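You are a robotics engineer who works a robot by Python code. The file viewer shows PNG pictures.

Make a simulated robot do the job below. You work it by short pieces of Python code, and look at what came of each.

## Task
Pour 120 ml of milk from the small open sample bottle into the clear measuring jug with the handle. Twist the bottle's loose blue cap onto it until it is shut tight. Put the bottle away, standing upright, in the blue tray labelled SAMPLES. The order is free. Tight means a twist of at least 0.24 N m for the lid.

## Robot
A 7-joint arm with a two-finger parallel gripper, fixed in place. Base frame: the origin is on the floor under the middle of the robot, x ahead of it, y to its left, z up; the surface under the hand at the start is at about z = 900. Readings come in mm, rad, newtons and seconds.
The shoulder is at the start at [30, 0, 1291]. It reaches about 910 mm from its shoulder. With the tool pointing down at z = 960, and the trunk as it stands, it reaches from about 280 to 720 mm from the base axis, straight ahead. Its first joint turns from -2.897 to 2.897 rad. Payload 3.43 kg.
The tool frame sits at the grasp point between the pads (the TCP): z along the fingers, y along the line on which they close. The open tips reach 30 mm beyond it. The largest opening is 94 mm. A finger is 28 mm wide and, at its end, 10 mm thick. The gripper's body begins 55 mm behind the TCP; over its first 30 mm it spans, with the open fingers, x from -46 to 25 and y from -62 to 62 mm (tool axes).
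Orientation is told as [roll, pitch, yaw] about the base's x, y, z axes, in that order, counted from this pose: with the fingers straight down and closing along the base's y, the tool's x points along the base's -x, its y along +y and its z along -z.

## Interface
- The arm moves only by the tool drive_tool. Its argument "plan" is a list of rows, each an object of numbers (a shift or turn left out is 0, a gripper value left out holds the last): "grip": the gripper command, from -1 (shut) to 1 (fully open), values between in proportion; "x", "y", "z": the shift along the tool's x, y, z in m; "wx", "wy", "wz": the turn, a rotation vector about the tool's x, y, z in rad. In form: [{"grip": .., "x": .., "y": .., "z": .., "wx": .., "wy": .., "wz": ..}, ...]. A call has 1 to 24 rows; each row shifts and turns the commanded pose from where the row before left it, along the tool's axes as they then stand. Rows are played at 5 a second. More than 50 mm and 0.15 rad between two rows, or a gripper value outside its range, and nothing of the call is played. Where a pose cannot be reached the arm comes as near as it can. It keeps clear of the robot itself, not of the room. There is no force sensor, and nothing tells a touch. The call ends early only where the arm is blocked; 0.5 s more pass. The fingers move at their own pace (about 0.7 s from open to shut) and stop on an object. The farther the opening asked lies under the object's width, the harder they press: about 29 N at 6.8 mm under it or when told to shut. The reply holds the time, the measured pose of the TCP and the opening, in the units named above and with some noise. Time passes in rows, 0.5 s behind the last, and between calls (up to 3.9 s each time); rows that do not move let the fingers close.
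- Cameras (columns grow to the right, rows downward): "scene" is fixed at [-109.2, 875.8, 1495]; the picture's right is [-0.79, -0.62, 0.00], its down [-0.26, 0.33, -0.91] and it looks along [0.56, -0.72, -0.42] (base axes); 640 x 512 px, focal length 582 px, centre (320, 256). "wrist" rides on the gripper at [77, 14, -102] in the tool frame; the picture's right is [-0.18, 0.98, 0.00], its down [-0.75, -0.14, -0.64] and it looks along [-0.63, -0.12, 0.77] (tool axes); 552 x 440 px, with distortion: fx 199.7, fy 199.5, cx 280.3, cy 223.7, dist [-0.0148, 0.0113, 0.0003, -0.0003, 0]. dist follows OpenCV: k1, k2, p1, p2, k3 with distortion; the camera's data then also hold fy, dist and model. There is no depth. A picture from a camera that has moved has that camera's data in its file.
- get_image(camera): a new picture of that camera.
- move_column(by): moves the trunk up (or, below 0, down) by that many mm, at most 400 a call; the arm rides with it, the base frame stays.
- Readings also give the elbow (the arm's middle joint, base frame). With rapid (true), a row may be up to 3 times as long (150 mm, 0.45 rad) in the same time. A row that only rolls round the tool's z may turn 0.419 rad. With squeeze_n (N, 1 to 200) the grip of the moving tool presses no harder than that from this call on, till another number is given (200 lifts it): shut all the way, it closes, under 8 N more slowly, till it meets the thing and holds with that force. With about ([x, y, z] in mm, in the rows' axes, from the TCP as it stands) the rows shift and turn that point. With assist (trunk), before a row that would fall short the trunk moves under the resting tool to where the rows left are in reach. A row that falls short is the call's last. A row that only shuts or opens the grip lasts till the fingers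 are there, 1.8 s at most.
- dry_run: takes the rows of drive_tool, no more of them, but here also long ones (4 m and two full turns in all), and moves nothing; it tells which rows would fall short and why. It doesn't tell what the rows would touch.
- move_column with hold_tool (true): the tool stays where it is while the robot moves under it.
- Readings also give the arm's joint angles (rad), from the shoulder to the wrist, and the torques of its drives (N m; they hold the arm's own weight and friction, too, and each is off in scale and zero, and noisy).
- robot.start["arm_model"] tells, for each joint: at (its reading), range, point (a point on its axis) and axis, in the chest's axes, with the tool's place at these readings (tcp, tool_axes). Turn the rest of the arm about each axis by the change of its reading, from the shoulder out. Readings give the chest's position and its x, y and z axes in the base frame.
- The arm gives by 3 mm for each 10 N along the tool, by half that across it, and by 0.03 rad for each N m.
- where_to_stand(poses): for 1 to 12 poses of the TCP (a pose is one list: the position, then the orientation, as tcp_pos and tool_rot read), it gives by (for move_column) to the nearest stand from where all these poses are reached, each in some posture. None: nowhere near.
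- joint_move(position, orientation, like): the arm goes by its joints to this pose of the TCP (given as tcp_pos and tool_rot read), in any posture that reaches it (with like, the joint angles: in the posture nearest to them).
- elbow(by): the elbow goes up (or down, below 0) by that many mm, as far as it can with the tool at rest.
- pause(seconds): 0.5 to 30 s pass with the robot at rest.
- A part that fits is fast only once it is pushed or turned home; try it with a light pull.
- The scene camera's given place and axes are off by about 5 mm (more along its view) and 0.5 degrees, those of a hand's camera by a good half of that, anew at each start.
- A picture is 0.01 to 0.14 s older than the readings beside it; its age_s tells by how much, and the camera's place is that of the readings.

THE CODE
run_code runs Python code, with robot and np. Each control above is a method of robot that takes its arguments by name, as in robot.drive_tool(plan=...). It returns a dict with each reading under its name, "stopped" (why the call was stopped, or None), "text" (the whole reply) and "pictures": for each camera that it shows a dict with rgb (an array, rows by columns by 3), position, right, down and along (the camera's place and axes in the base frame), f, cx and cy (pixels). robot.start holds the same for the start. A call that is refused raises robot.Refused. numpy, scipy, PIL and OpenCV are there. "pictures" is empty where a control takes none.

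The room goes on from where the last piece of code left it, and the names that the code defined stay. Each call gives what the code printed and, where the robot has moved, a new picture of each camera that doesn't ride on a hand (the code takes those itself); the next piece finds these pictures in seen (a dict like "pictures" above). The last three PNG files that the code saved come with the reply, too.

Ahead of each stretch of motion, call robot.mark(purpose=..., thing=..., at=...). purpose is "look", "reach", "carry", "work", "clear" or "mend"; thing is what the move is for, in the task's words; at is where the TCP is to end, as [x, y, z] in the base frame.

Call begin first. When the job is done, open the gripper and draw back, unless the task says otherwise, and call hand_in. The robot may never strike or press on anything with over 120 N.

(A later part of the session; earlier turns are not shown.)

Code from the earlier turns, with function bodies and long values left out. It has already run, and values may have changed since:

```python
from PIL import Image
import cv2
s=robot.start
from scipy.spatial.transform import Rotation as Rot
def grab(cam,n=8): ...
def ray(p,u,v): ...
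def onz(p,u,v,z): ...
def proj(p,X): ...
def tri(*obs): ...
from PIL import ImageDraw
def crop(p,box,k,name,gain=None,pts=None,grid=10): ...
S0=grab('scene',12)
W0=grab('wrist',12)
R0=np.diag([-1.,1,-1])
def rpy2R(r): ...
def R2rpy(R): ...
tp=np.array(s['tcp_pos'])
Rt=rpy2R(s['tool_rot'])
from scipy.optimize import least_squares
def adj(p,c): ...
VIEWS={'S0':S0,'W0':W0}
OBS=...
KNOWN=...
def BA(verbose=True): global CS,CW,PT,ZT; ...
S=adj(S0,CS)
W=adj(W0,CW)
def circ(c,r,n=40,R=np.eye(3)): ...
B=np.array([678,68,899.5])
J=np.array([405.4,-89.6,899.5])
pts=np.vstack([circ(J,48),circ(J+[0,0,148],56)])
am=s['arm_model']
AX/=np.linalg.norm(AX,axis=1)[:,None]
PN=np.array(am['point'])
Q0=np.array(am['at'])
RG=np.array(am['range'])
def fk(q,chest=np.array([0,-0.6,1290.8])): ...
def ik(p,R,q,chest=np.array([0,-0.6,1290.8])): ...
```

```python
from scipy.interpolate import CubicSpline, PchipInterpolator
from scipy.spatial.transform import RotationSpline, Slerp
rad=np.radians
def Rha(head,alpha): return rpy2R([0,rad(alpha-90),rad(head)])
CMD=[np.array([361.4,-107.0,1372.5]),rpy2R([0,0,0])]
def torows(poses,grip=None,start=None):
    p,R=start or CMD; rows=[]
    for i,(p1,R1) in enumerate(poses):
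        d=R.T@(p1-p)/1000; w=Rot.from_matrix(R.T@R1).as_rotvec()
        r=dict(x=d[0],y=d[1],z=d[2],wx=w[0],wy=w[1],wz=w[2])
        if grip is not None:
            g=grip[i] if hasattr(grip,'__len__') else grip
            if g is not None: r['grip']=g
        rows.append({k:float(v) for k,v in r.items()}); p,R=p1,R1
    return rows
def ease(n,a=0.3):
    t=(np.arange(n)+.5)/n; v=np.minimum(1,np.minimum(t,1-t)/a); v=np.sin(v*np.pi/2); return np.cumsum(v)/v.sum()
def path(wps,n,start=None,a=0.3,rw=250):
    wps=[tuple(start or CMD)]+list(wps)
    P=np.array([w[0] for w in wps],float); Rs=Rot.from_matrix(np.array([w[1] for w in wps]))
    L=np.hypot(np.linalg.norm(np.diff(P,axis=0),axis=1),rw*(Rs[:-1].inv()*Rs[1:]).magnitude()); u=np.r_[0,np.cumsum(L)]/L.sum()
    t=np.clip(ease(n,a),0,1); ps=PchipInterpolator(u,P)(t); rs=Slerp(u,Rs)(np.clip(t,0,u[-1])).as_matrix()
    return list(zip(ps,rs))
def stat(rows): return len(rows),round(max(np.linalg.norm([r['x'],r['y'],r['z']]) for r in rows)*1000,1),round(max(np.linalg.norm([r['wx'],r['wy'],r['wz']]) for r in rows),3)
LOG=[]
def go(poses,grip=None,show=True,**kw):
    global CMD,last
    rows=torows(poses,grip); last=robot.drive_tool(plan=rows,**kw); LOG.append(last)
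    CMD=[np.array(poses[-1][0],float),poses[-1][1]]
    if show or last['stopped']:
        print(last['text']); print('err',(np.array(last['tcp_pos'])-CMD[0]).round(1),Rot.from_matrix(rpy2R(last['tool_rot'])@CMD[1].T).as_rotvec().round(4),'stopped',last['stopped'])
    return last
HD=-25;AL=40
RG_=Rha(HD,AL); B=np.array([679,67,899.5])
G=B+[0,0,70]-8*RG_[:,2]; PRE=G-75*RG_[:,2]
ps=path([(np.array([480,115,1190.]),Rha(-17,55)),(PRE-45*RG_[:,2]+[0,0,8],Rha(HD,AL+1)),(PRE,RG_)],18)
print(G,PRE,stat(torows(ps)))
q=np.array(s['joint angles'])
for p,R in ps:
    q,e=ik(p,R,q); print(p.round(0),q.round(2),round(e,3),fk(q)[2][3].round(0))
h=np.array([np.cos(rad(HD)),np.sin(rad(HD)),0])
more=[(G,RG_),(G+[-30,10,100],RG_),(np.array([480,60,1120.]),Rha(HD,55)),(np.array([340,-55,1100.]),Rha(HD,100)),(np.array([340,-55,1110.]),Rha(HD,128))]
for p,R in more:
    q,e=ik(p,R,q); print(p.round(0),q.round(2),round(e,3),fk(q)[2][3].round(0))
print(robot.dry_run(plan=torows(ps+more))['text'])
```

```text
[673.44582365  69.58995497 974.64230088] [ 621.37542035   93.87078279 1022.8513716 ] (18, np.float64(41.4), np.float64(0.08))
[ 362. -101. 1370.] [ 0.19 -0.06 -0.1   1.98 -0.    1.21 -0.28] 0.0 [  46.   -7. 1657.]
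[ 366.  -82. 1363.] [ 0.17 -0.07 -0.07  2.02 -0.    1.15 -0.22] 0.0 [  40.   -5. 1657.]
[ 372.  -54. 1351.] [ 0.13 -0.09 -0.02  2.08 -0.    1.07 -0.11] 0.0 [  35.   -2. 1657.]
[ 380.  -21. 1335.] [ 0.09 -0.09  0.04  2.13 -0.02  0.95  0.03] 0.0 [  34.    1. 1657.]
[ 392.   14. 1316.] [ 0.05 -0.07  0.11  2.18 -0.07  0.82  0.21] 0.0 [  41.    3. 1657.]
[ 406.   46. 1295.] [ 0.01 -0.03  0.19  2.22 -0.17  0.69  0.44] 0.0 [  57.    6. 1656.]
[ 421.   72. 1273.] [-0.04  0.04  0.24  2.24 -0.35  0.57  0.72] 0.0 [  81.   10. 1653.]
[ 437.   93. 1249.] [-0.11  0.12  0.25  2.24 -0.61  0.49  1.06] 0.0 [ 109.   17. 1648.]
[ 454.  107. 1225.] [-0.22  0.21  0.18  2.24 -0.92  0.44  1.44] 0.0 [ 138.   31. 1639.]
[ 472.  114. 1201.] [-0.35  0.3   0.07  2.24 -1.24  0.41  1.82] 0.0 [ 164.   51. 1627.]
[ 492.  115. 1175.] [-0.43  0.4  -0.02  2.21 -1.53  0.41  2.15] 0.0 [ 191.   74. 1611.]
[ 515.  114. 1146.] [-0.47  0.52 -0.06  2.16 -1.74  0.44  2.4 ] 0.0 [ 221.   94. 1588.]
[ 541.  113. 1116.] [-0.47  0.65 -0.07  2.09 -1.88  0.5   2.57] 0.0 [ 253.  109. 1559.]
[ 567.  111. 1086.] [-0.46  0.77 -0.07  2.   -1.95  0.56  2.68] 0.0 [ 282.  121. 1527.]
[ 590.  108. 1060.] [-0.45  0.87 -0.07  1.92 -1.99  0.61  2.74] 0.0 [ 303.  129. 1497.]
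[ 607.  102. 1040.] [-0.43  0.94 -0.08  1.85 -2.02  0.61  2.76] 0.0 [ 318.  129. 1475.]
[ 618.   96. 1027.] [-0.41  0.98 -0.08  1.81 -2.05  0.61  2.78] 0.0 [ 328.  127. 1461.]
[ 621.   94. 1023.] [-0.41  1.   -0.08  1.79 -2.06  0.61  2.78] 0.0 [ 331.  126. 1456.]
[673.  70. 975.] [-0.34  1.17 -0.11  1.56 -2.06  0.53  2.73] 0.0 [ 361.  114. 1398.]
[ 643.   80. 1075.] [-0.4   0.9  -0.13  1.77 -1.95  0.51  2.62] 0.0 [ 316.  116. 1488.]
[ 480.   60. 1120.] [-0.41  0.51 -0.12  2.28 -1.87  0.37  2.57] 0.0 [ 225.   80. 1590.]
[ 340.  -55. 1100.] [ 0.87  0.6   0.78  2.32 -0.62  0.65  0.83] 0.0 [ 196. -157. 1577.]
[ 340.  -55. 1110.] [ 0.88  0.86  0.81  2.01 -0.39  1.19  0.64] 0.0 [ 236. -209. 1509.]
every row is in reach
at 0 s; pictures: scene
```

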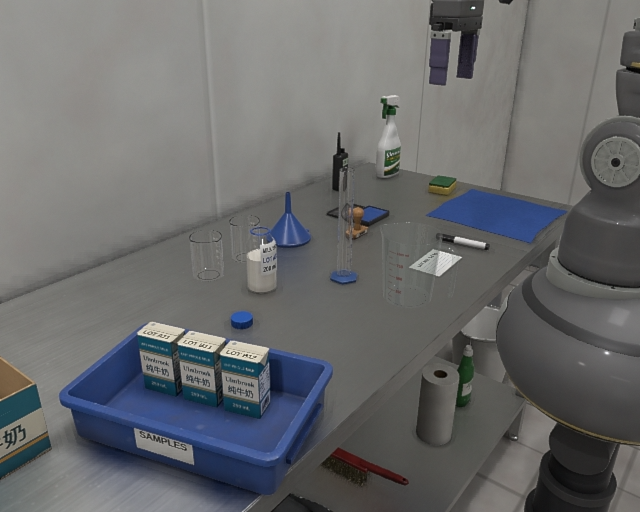

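```python
AL=45
RG_=Rha(HD,AL)
G=B+[0,0,70]-10*RG_[:,2]; PRE=G-70*RG_[:,2]
ps=path([(np.array([480,105,1200.]),Rha(-15,62)),(PRE-45*RG_[:,2]+[0,0,5],Rha(HD+1,AL+2)),(PRE,RG_)],18)
print(G,PRE,stat(torows(ps)))
robot.mark(purpose='reach',thing='small open sample bottle',at=G.tolist())
go(ps,grip=1)
W1=grab('wrist',16); S1=grab('scene',8)
crop(W1,(0,0,552,440),2,'a.png',grid=20)
```

```text
[672.59143618  69.98836239 976.57106781] [ 627.73148944   90.9068991  1026.06854249] (18, np.float64(41.5), np.float64(0.069))
t: 4.2
tcp_pos: [627.8, 90.3, 1027.3]
tool_rot: [0.002, -0.782, -0.435]
finger_gap: 94.2
joint angles: [-0.529, 0.998, -0.284, 1.759, -1.953, 0.36, 2.756]
joint torques: [0.81, -21.96, -2.19, -5.1, -0.15, 1.0, 0.08]
elbow: [316.0, 155.2, 1458.0]
joints allow a turn about the tool's z of: [1.571, -6.283]
trunk travel left (down, up): [-300.0, 290.0]
chest position: [0.2, -0.6, 1290.7]
chest axes: [[1.0, 0.0, -0.0003], [0.0, 1.0, 0.0], [0.0003, 0.0, 1.0]]
err [ 0.1 -0.6  1.2] [0.0027 0.0025 0.0027] stopped None
at 4 s; pictures: scene, a.png
```

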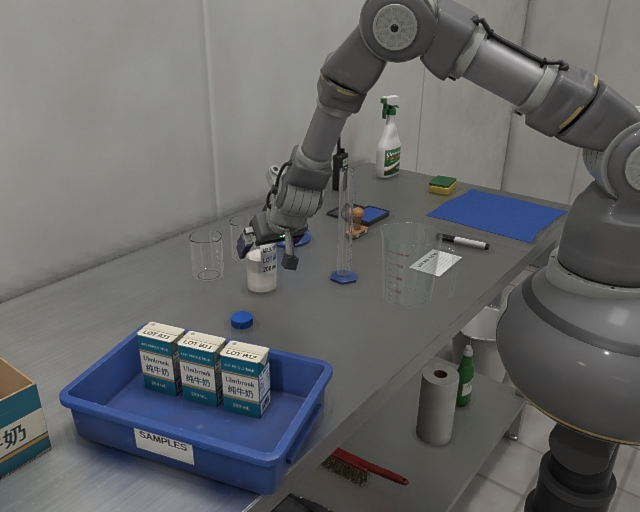

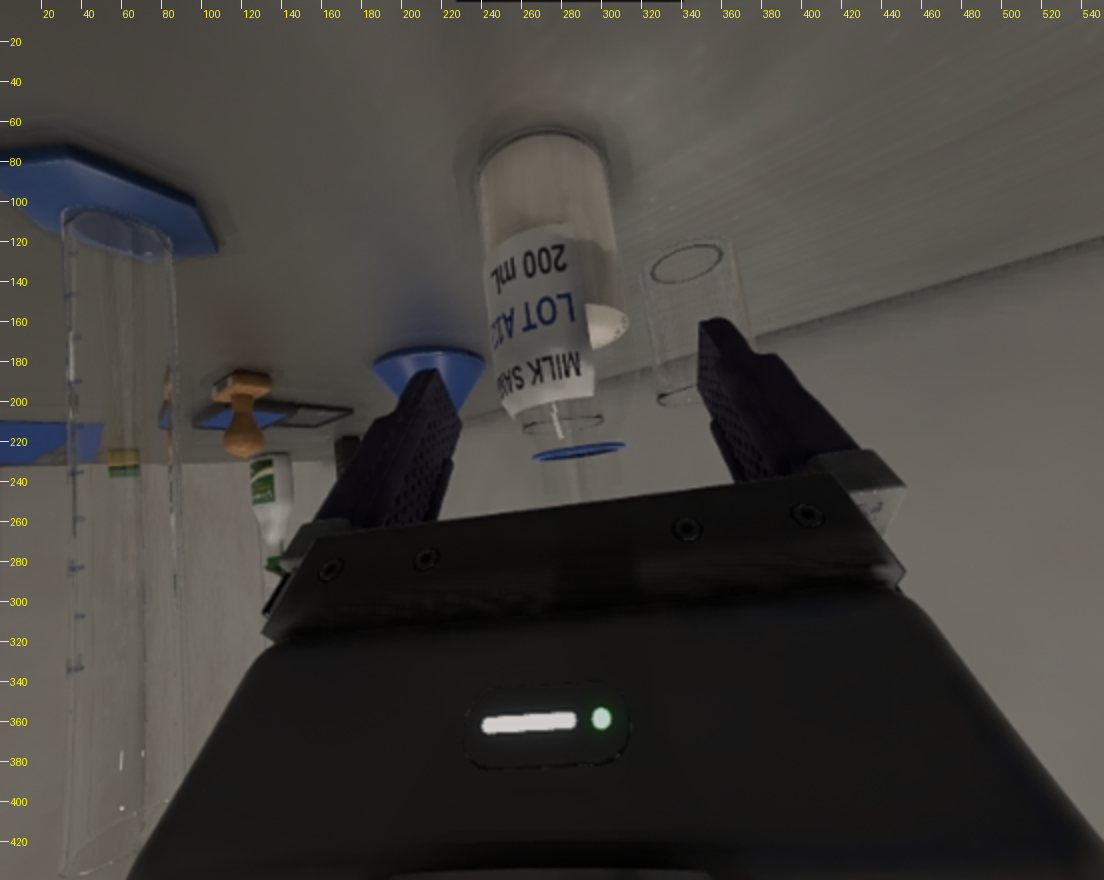

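```python
Wc=adj(W1,CW)
pts=np.vstack([circ(B,31.5),circ(B+[0,0,74],30),circ(B+[0,0,128],20.5)])
crop(W1,(225,55,330,150),11,'a.png',gain=(40,170),pts=proj(Wc,pts))
crop(W1,(225,145,330,240),11,'b.png',gain=(50,150),pts=proj(Wc,pts))
crop(W1,(0,60,240,260),5,'c.png',gain=(10,150))
```

```text
at 4 s; pictures: a.png, b.png, c.png
```

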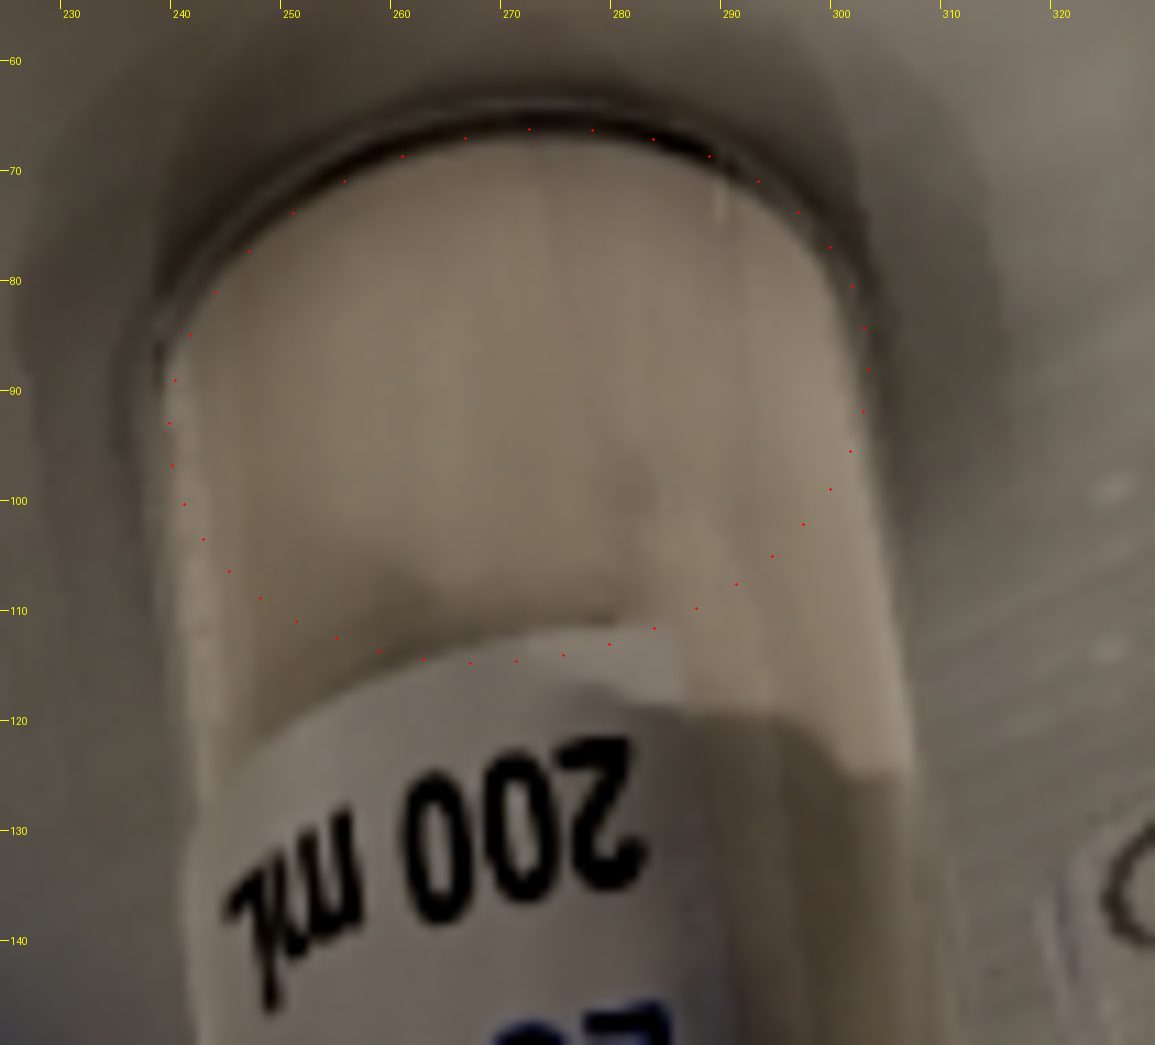

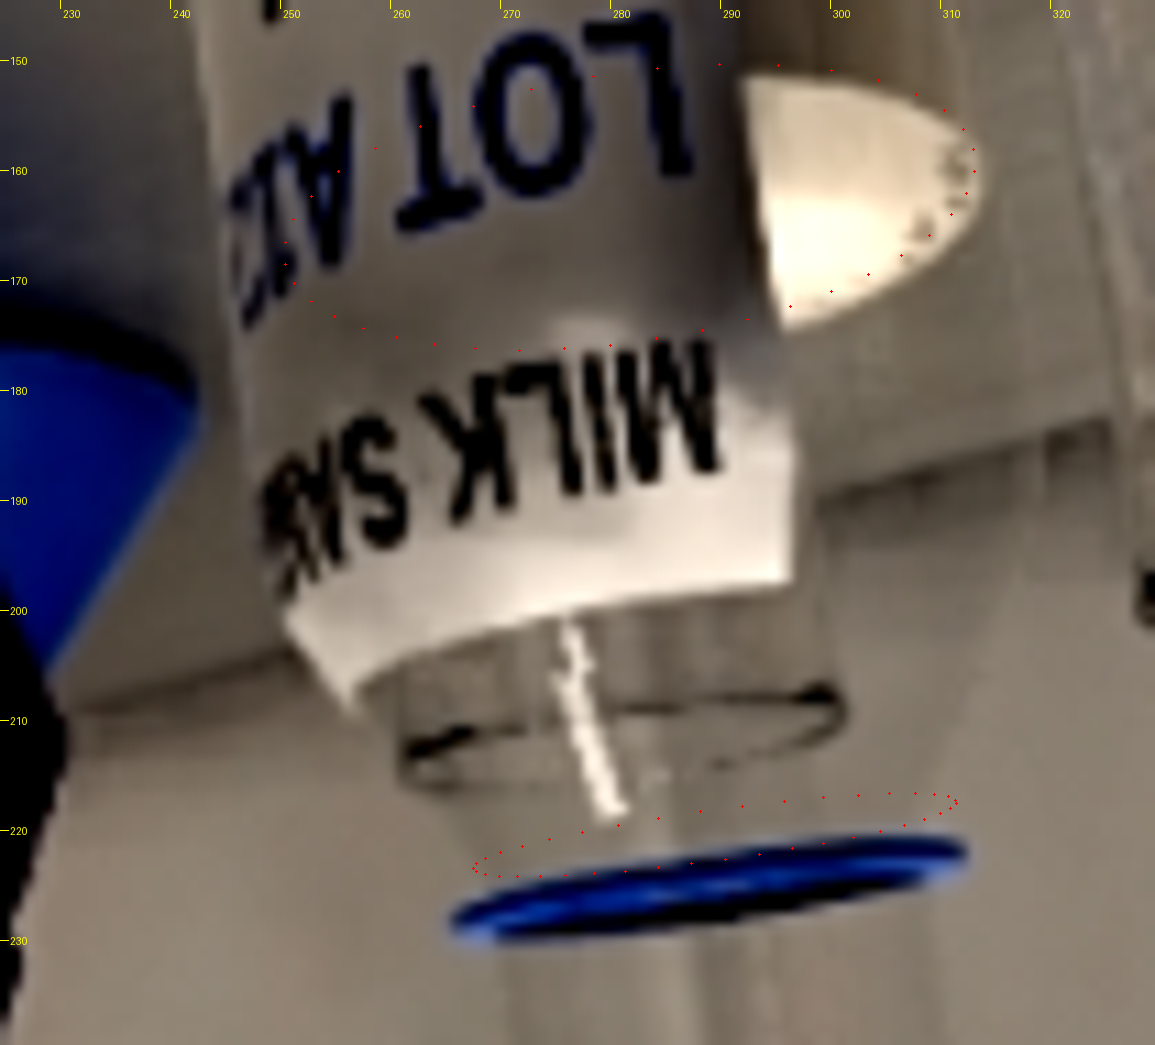

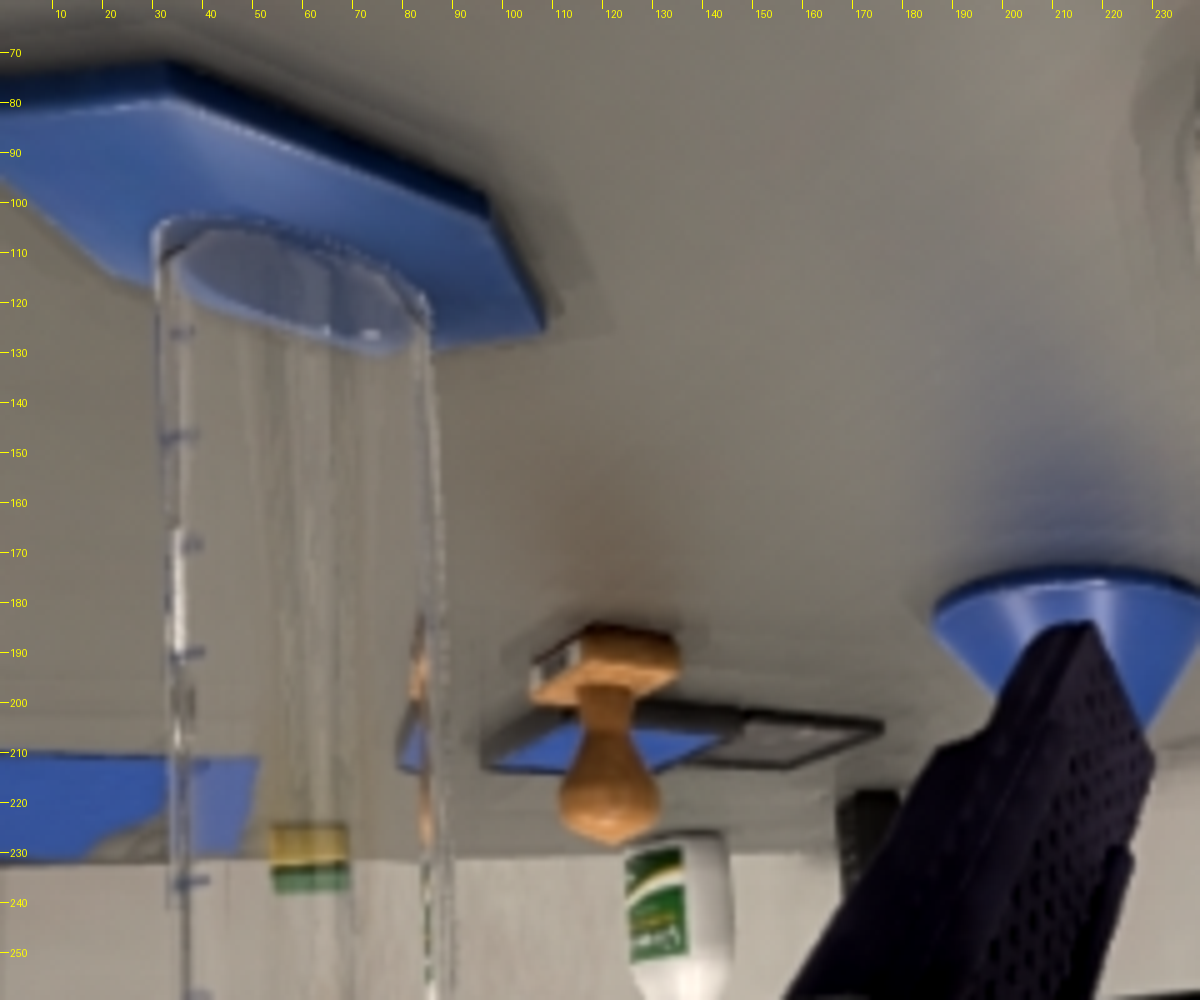

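```python
VIEWS['W1']=W1
OBS['cl1'][1]['W1']=(51.3,210.7)
OBS['ring']=(None,{'S0':(260,230.8),'W1':(288.9,225.3)})
def toolpose(r): return np.array(r['tcp_pos']),rpy2R(r['tool_rot'])
# fingertip corners in the wrist picture
crop(W0,(190,150,240,230),10,'a.png',gain=(0,130)); crop(W0,(335,150,385,230),10,'b.png',gain=(0,130))
BA()
def circ_res(p,c,r,uvs,R=np.eye(3)):
    P=proj(p,circ(c,r,360,R)); cen=P.mean(0); out=[]
    for uv in uvs:
        i=np.argmin(((P-uv)**2).sum(1)); t=P[(i+1)%360]-P[i-1]; n=np.array([t[1],-t[0]])/np.linalg.norm(t)
        if n@(P[i]-cen)<0:n=-n
        out.append(n@(np.array(uv)-P[i]))
    return np.array(out)
def side_res(p,c,ax,r,uvs):
    out=[]
    for uv in uvs:
        d=ray(p,*uv); n=np.cross(d,ax); n/=np.linalg.norm(n); out.append((abs(n@(c-p['position']))-r)*p['f']/np.linalg.norm(c-p['position']))
    return np.array(out)
mt=[(292.3,151.3),(300,152),(307,154),(311.5,156.3),(314,160.3),(310,167.3),(303,171.8),(296,174.5)]
mb=[(239.5,88),(244,79.7),(250,74.2),(260,68.8),(273,66.5),(283,67.5),(290,70.6),(296,75.3),(300,80.5)]
ms=[(239.6,95),(241,110),(242.3,125),(302.3,90),(305,107),(307.8,124)]
smb=[(247.5,286),(253,290.2),(261,291.5),(269,290),(276,285)]; smt=[(246.5,255),(250,259),(258,260.5),(250,251),(257,248.5)]
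S=adj(S0,CS);Wc=adj(W1,CW)
def res(x):
    c=lambda z:np.array([x[0],x[1],z])
    return np.r_[circ_res(Wc,c(x[4]),x[2],mt),circ_res(Wc,c(x[3]),x[2],mb),side_res(Wc,c(930),[0,0,1],x[2],ms),circ_res(S,c(x[3]),x[2],smb),circ_res(S,c(x[4]),x[2],smt),proj(Wc,c(x[5]))[0]-(288.9,225.3),proj(S,c(x[5]))[0]-(260,230.8)]
o=least_squares(res,[679,67,30,902,975,1030]); print(o.x,o.fun.round(1)); print(np.pi*o.x[2]**2*(o.x[4]-o.x[3])/1000)
```

```text
cost 15.390377916710522 CS [-1.5833  5.7133 13.1538  0.0039  0.0046 -0.0016] CW [-3.4538 -0.0768 -2.831  -0.0286 -0.0118  0.0009] ZT 900.3988442847921
cap [609.6 193.8 915.4] {'S0': [0.1, 0.0], 'W0': [0.0, 0.1]}
cyltop [ 565.8  -84.1 1151.9] {'S0': [0.1, 0.1], 'W0': [0.0, 0.1]}
card1 [ 481.9 -223.8  901. ] {'S0': [0.1, 0.1], 'W0': [0.0, 0.1]}
card2 [ 487.9 -354.   901.2] {'S0': [-0.3, 0.2], 'W0': [-0.3, -0.1]}
card3 [ 409.  -354.9  900.8] {'S0': [-0.0, -0.1], 'W0': [0.0, -0.1]}
card4 [ 405.  -225.1  900.5] {'S0': [-0.2, -0.4], 'W0': [-0.0, -0.3]}
cl1 [ 620.7 -556.1  902.4] {'S0': [-0.5, -0.3], 'W0': [-0.1, 0.9], 'W1': [-0.4, -0.6]}
cl2 [ 619.1 -871.6  902.4] {'S0': [0.2, 0.0], 'W0': [0.1, 0.2]}
cl3 [ 305.6 -846.7  902.3] {'S0': [0.2, -0.3], 'W0': [0.1, -0.0]}
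cl4 [ 308.3 -540.   902.6] {'S0': [0.3, 0.1], 'W0': [0.1, 0.2]}
ca1 [ 586.9  406.4 1008.3] {'S0': [-0.1, -0.1], 'W0': [-0.0, -0.1]}
ca2 [ 518.3  385.2 1007.2] {'S0': [-0.0, -0.0], 'W0': [-0.0, -0.0]}
ca3 [ 449.4  364.2 1006.2] {'S0': [0.0, 0.0], 'W0': [0.0, 0.1]}
ring [ 682.    57.8 1031.2] {'S0': [0.0, -0.0], 'W1': [0.0, -0.0]}
[ 674.35022982   62.14017343   31.31345174  902.98766251  976.26841361 1032.12393947] [ 1.4  1.1  0.6  0.4  0.  -0.1  0.2  0.3  0.1  0.5  0.7  1.   0.9  0.8 -0.  -0.7 -0.9 -1.  -0.6 -0.2 -0.9 -0.8 -0.6  1.9 -2.1 -2.7 -3.5 -1.1  1.4
 -1.3 -2.1  2.2  2.5 -0.1  0.5  1.3  1. ]
225.73643987325121
at 4 s; pictures: a.png, b.png
```

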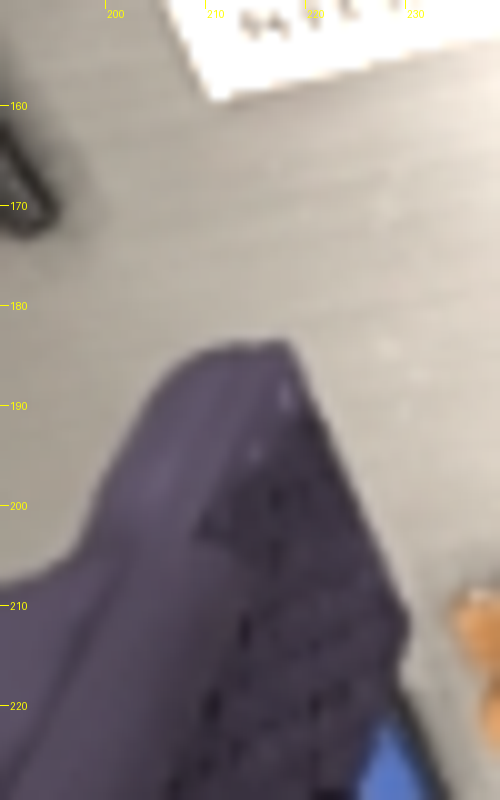

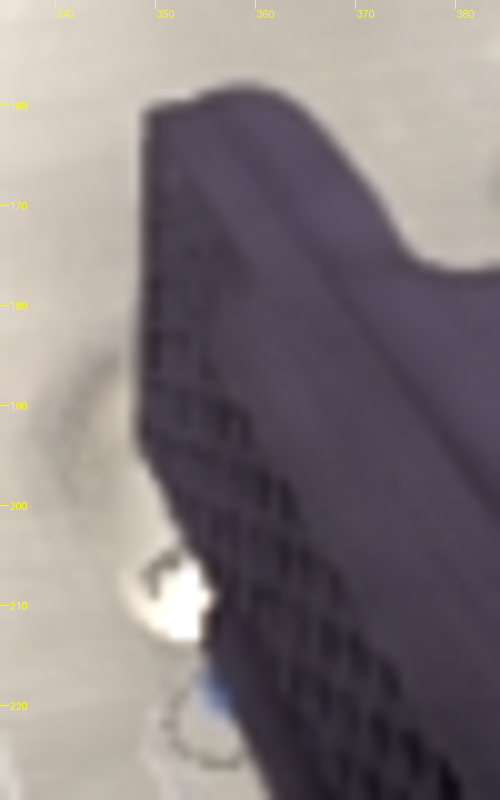

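```python
rs=[robot.get_image(camera='wrist') for _ in range(4)]
print(rs[0].keys())
for r in rs: p=r['pictures']['wrist']; print(p['position'],p['along'],p['right'])
tpos,tR=toolpose(last)
print('cam in tool',tR.T@(W1['position']-tpos),tR.T@W1['right'],tR.T@W1['down'],tR.T@W1['along'])
tp0,tR0=toolpose(s)
print('cam in tool',tR0.T@(W0['position']-tp0),tR0.T@W0['right'],tR0.T@W0['down'],tR0.T@W0['along'])
WT=dict(W1); WT['position']=tR.T@(W1['position']-tpos)
for k in('right','down','along'): WT[k]=tR.T@W1[k]
FT=[((14,47.1,30),(348.8,160.3)),((-14,47.1,30),(347.9,193.3)),((14,-47.1,30),(218.2,183.3)),((-14,-47.1,30),(230.6,212))]
for X,uv in FT: print(proj(WT,np.array(X,float)),uv)
print(proj(W1,[608,-536.2,901.5]),proj(W1,[561,-76,906]),proj(W1,[561,-76,1150]))
```

```text
dict_keys(['stopped', 'text', 'taken', 'pictures'])
[ 519.1  156.3 1043.1] [ 0.847  -0.522  -0.1006] [0.5314 0.837  0.1314]
[ 519.1  156.3 1043.1] [ 0.847  -0.522  -0.1006] [0.5314 0.837  0.1314]
[ 519.1  156.3 1043.1] [ 0.847  -0.522  -0.1006] [0.5314 0.837  0.1314]
[ 519.1  156.3 1043.1] [ 0.847  -0.522  -0.1006] [0.5314 0.837  0.1314]
cam in tool [  78.54005079   14.24663814 -100.24880909] [-0.18425875  0.98299012 -0.00022271] [-0.75432097 -0.14146353 -0.64105457] [-0.6301662  -0.11798669  0.76745232]
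cam in tool [  78.70106068   14.70201356 -100.99214744] [-0.18359851  0.9830012   0.0003824 ] [-0.75285752 -0.14041401 -0.64313529] [-0.63206628 -0.1182317   0.76573339]
[[344.59428696 166.30389027]] (348.8, 160.3)
[[343.96281947 200.05404888]] (347.9, 193.3)
[[214.98636206 188.51007376]] (218.2, 183.3)
[[228.1189035  217.66634908]] (230.6, 212)
[[ 35.31632559 213.04625483]] [[ 56.43890263 110.61345807]] [[ 59.19532574 425.34453641]]
at 4 s; pictures: none, as the robot has not moved
```

```python
del OBS['cl1'][1]['W1']; del OBS['ring']
OBS['cylb']=(None,{'S0':(343.7,276),'W0':(302.3,168.5)})
WT['position']=np.array([78.6,14.4,-100.6]); WT['right']=np.array([-0.1839,0.983,0]); WT['down']=np.array([-0.7536,-0.141,-0.642]); WT['along']=np.array([-0.6311,-0.1181,0.7666])
def ell_c(p,c,r):
    P=proj(p,circ(c,r,360)); return (P.max(0)+P.min(0))/2
EXTRA=[]
def BA2():
    global CS,CW,ZT,PT,BT,DV,sol
    names=list(OBS); X0=[tri(*[(VIEWS[v],*uv) for v,uv in OBS[n][1].items()])[0] for n in names]
    wv=[k for k in VIEWS if k[0]=='W']
    def res(x,pr=False):
        cs,cw,zt=x[:6],x[6:12],x[12]; b=x[13:20]; dv=dict(zip(wv,x[20:20+6*len(wv)].reshape(-1,6))); P=x[20+6*len(wv):].reshape(-1,3)
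        V={k:(adj(p,cs) if k[0]=='S' else adj(p,cw+dv[k])) for k,p in VIEWS.items()}
        r=[cs[:3]/np.array([4,4,7]),cs[3:]/0.007,cw[:3]/2.5,cw[3:]/0.005,[(zt-900)/8]]
        for k in wv: r+=[dv[k][:3]/0.5,dv[k][3:]/0.0015]
        for n,X in zip(names,P):
            h,o=OBS[n]
            for v,uv in o.items(): r.append((proj(V[v],X)[0]-uv)/0.5)
            if h is not None: r.append([(X[2]-zt-h)/1.0])
        for v,X,uv in KNOWN: r.append((proj(V[v],X)[0]-uv)/1.0)
        wt=adj(WT,cw); f=np.concatenate([proj(wt,np.array(X,float))[0]-uv for X,uv in FT]); r.append(f/1.5)
        c=lambda z:np.array([b[0],b[1],z]); Wc,S=V['W1'],V['S0']
        e=np.r_[circ_res(Wc,c(b[4]),b[2],mt),circ_res(Wc,c(b[3]),b[2],mb),side_res(Wc,c(930),[0,0,1],b[2],ms),circ_res(S,c(b[3]),b[2],smb),circ_res(S,c(b[4]),b[2],smt),ell_c(Wc,c(b[5]),b[6])-(288.9,225.3),ell_c(S,c(b[5]),b[6])-(260,230.8),circ_res(Wc,c(b[5]),b[6],[(265.3,228.7),(312.5,222.0)])]
        r.append(e/0.6); r.append([(b[3]-zt-3)/2])
        if pr: print('fingers',f.round(1),'\nbottle',e.round(1))
        return np.concatenate(r)
    o=least_squares(res,np.r_[np.zeros(12),900,[679,67,30,902,975,1030,21],np.zeros(6*len(wv)),np.ravel(X0)],x_scale='jac',diff_step=None)
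    sol=o; CS,CW,ZT,BT=o.x[:6],o.x[6:12],o.x[12],o.x[13:20]; DV=dict(zip(wv,o.x[20:20+6*len(wv)].reshape(-1,6))); PT=dict(zip(names,o.x[20+6*len(wv):].reshape(-1,3)))
    sd=np.sqrt(np.diag(np.linalg.inv(o.jac.T@o.jac)))
    res(o.x,True); print('cost',o.cost,'CS',CS.round(4),'CW',CW.round(4),'ZT',ZT,sd[12]); print('bottle',BT.round(2),sd[13:20].round(2),'V',np.pi*BT[2]**2*(BT[4]-BT[3])/1000)
    for n in names: print(n,PT[n].round(1),end='; ')
BA2()
```

```text
fingers [-0.9 -0.4 -0.9  1.   0.1 -0.6  0.6  0.3] 
bottle [ 0.3  0.2 -0.   0.2  0.4  0.2  0.3  0.2  0.1  0.1  0.   0.2  0.1  0.2 -0.3 -0.5 -0.3 -0.6 -0.3  0.2 -0.2 -0.2 -0.1  0.4 -0.1 -0.  -0.3  0.2 -0.1
  0.2  0.1 -0.2  0.3  0.  -0.1 -0.1 -0.3  0.1 -0.1]
cost 13.48805042507307 CS [ 0.9033 -2.2459  8.5265 -0.0067  0.0041 -0.0084] CW [-1.8151  3.2289 -0.0816 -0.0056 -0.0047  0.0012] ZT 900.8127489771526 1.6495536329754323
bottle [ 672.45   66.77   30.05  904.52  977.05 1031.45   21.09] [2.11 1.34 0.38 1.73 1.14 0.94 0.5 ] V 205.69820324704077
cap [600.3 200.1 915.2]; cyltop [ 560.9  -79.  1149.8]; card1 [ 473.6 -215.3  901.3]; card2 [ 479.4 -343.6  901.5]; card3 [ 401.7 -345.8  901.3]; card4 [ 397.6 -217.4  901. ]; cl1 [ 606.3 -537.   902.8]; cl2 [ 606.6 -844.9  902.8]; cl3 [ 300.6 -830.5  902.6]; cl4 [ 302.5 -530.   903.1]; ca1 [ 578.7  411.2 1008.9]; ca2 [ 510.3  390.  1008.6]; ca3 [ 441.7  368.9 1008.4]; cylb [559.2 -78.9 904. ];
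at 4 s; pictures: none, as the robot has not moved
```

```python
S=adj(S0,CS); Wc=adj(W1,CW+DV['W1'])
def rectify(p,c,name,zr=(-10,145),rr=45,k=7,gain=(60,130),hp=False,ax=np.array([0,0,1.])):
    v=c-p['position']; v=v-ax*(v@ax); D=np.linalg.norm(v); v/=D; e=np.cross(v,ax)
    rs=np.arange(-rr,rr,1/k); zs=np.arange(zr[1],zr[0],-1/k); Rr,Zz=np.meshgrid(rs,zs)
    # silhouette points of a circle of radius r
    X=c+(Rr*np.sqrt(1-(Rr/D)**2))[...,None]*e-(Rr**2/D)[...,None]*v+Zz[...,None]*ax
    uv=proj(p,X.reshape(-1,3)).reshape(*Rr.shape,2).astype(np.float32)
    a=cv2.remap(p['rgb'].astype(np.float32),uv[...,0],uv[...,1],cv2.INTER_CUBIC)
    if hp: g=a.mean(2); a=np.repeat((128+(g-cv2.GaussianBlur(g,(0,0),2*k))*hp)[...,None],3,2)
    else: a=(a-gain[0])*255/(gain[1]-gain[0])
    im=Image.fromarray(np.clip(a,0,255).astype(np.uint8)); d=ImageDraw.Draw(im)
    for z in range(int(np.ceil(zr[0]/10))*10,zr[1],10):
        y=(zr[1]-z)*k; d.text((2,y-5),str(z),fill=(255,255,0))
        for r in range(-40,41,10): x=(r+rr)*k; d.ellipse([x-1,y-1,x+1,y+1],fill=(255,0,0))
    im.save(name)
W1b=grab('wrist',48); Wc['rgb']=(W1b['rgb']*3+W1['rgb'])/4
B=np.array([BT[0],BT[1],ZT])
rectify(Wc,B,'a.png',zr=(60,145),k=12); rectify(Wc,B,'b.png',zr=(60,145),k=12,hp=30); rectify(Wc,B,'c.png',zr=(-10,70),k=12,hp=15)
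```

```text
at 4 s; pictures: a.png, b.png, c.png
```

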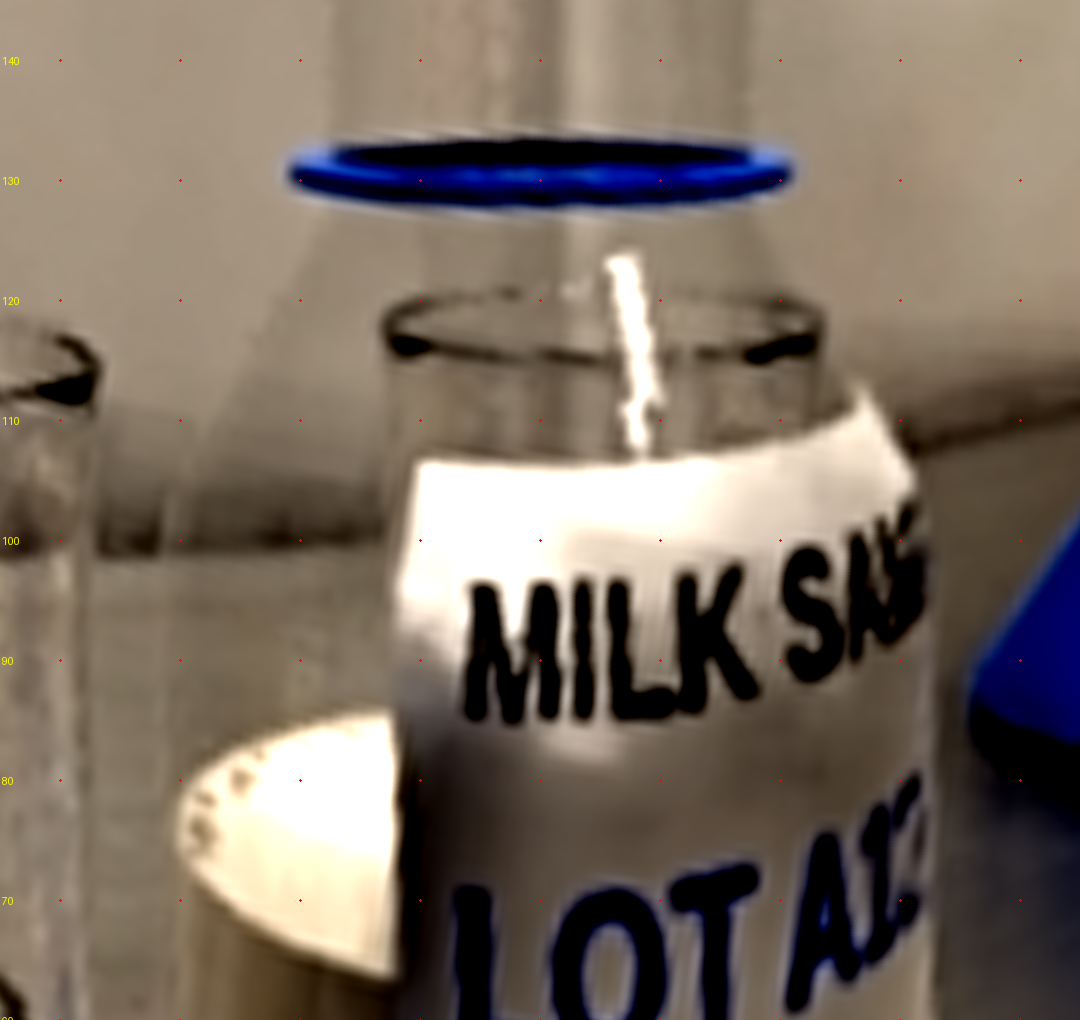

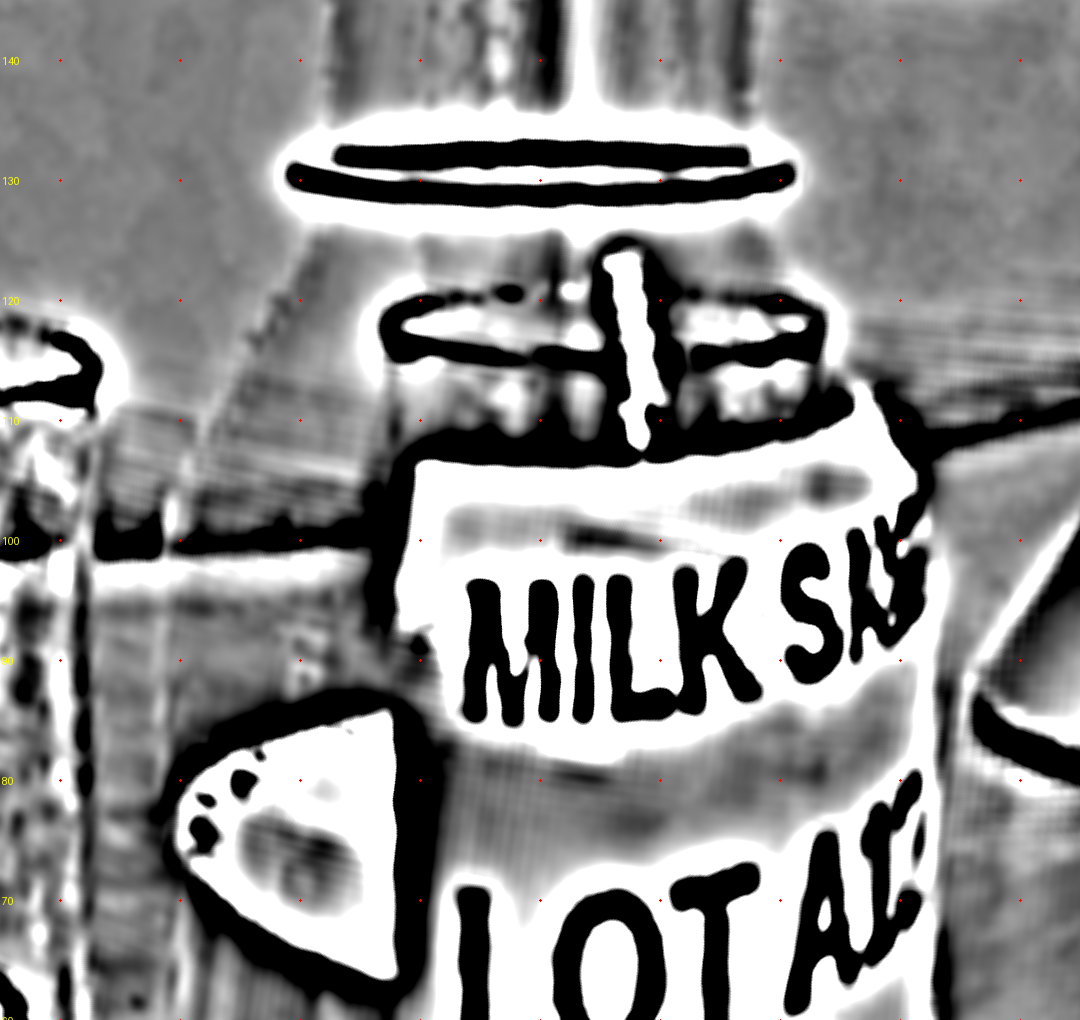

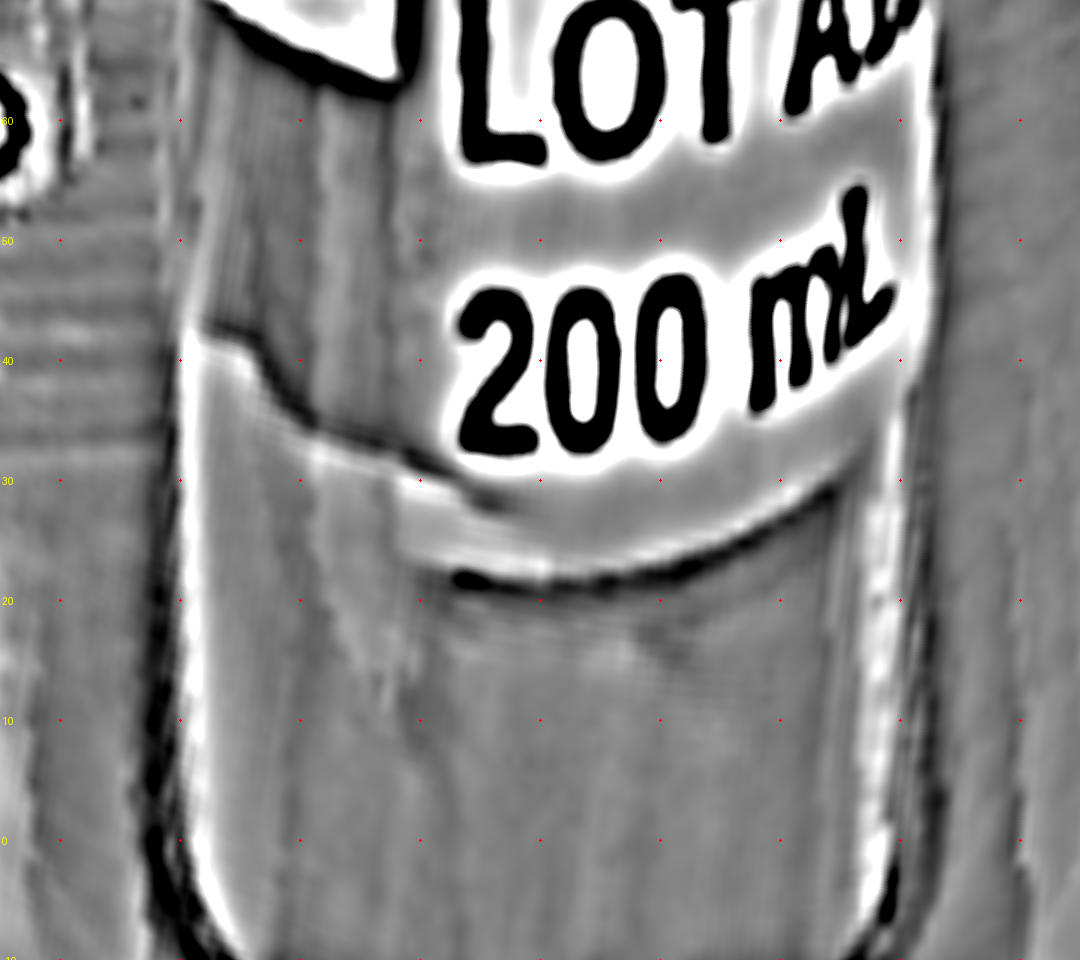

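```python
rectify(Wc,B,'a.png',zr=(110,185),k=11,gain=(70,130))
rectify(S,B,'b.png',zr=(90,190),k=10,gain=(75,135))
crop(S0,(222,195,295,250),14,'c.png',gain=(80,130))
```

```text
at 4 s; pictures: a.png, b.png, c.png
```

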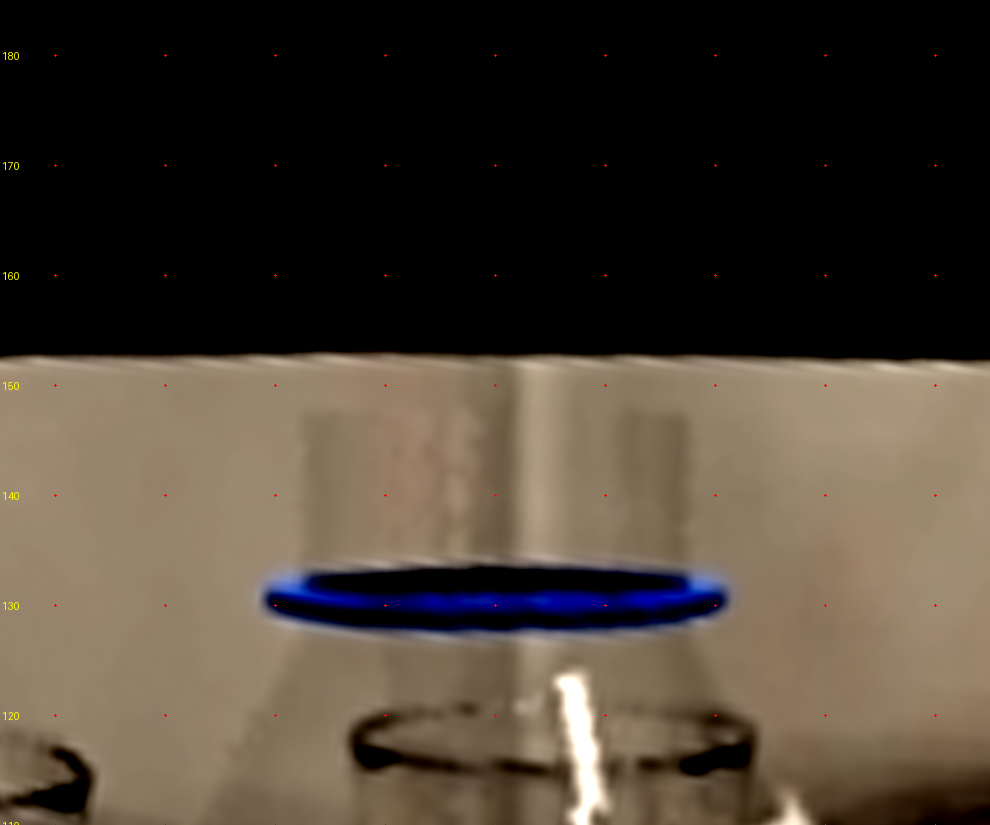

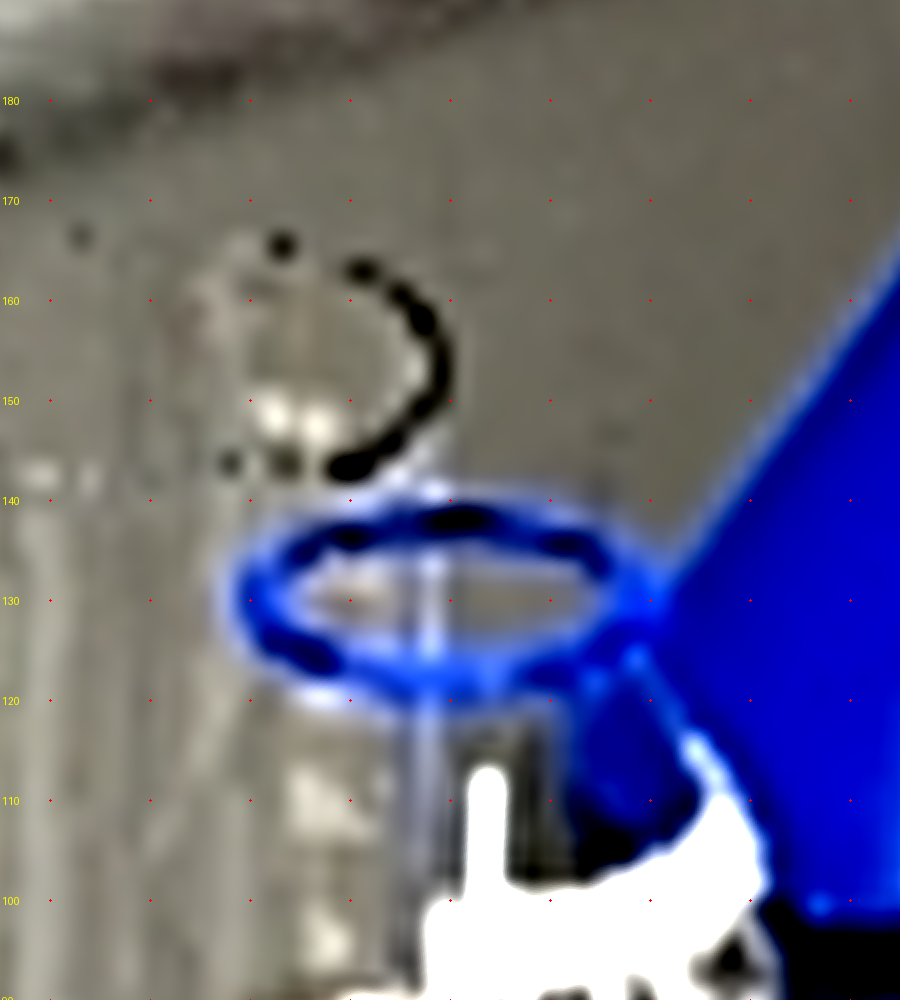

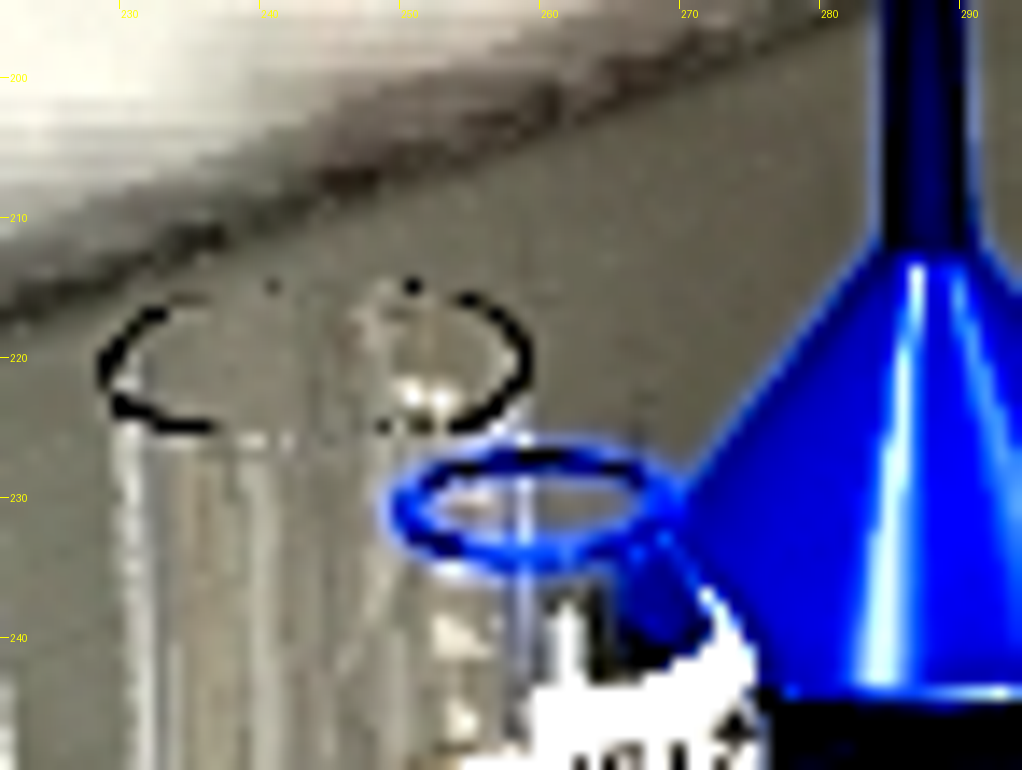

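```python
G=B+[0,0,82]-11*RG_[:,2]
ps=path([(G,RG_)],7,a=0.5); print(G,stat(torows(ps)))
robot.mark(purpose='reach',thing='small open sample bottle',at=G.tolist())
go(ps+[ps[-1]],grip=[1,1,1,1,1,0.9,0.85,-1])
W2=grab('wrist',12); last2=last
crop(W2,(130,20,430,280),4,'a.png',gain=(10,170))
def Vtilt(th,rin=30.05,z0=3.7,zs=101.5,zn=127.5,H=147.5,rn=15.3,head=0):
    z=np.arange(z0+.05,H,.1); r=np.interp(z,[0,zs,zn,200],[rin,rin,rn,rn])
    # liquid where x >= x0(z); x toward the lip
    x0=rn-((H-z)*np.cos(th)+head)/np.sin(th); t=np.clip(x0/r,-1,1)
    return (r*r*(np.arccos(t)-t*np.sqrt(1-t*t))).sum()*.1/1000
for d in range(60,96,2): print(d,round(Vtilt(rad(d)),1),round(Vtilt(rad(d),rn=17.5),1))
```

```text
[665.39669131  70.05316719 990.59092357] (7, np.float64(12.4), np.float64(0.0))
t: 7.0
tcp_pos: [665.8, 70.5, 990.9]
tool_rot: [-0.003, -0.784, -0.437]
finger_gap: 66.1
joint angles: [-0.457, 1.124, -0.284, 1.593, -1.937, 0.321, 2.71]
joint torques: [-0.15, -22.76, -2.61, -5.11, -0.05, 0.76, 0.0]
elbow: [344.2, 141.7, 1413.7]
joints allow a turn about the tool's z of: [1.571, -6.283]
trunk travel left (down, up): [-300.0, 290.0]
chest position: [-0.0, -0.5, 1290.7]
chest axes: [[1.0, 0.0, -0.0002], [0.0, 1.0, -0.0001], [0.0002, 0.0001, 1.0]]
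err [0.4 0.4 0.3] [-0.0013  0.0022 -0.0028] stopped None
60 296.4 292.8
62 290.3 285.7
64 283.1 277.6
66 274.8 268.1
68 264.8 256.9
70 252.8 243.4
72 238.1 226.9
74 220.2 207.7
76 200.4 187.2
78 179.8 166.1
80 158.7 144.8
82 137.5 123.7
84 116.6 102.9
86 96.2 82.9
88 76.6 63.9
90 58.1 46.3
92 41.1 30.4
94 26.1 17.1
at 7 s; pictures: scene, a.png
```

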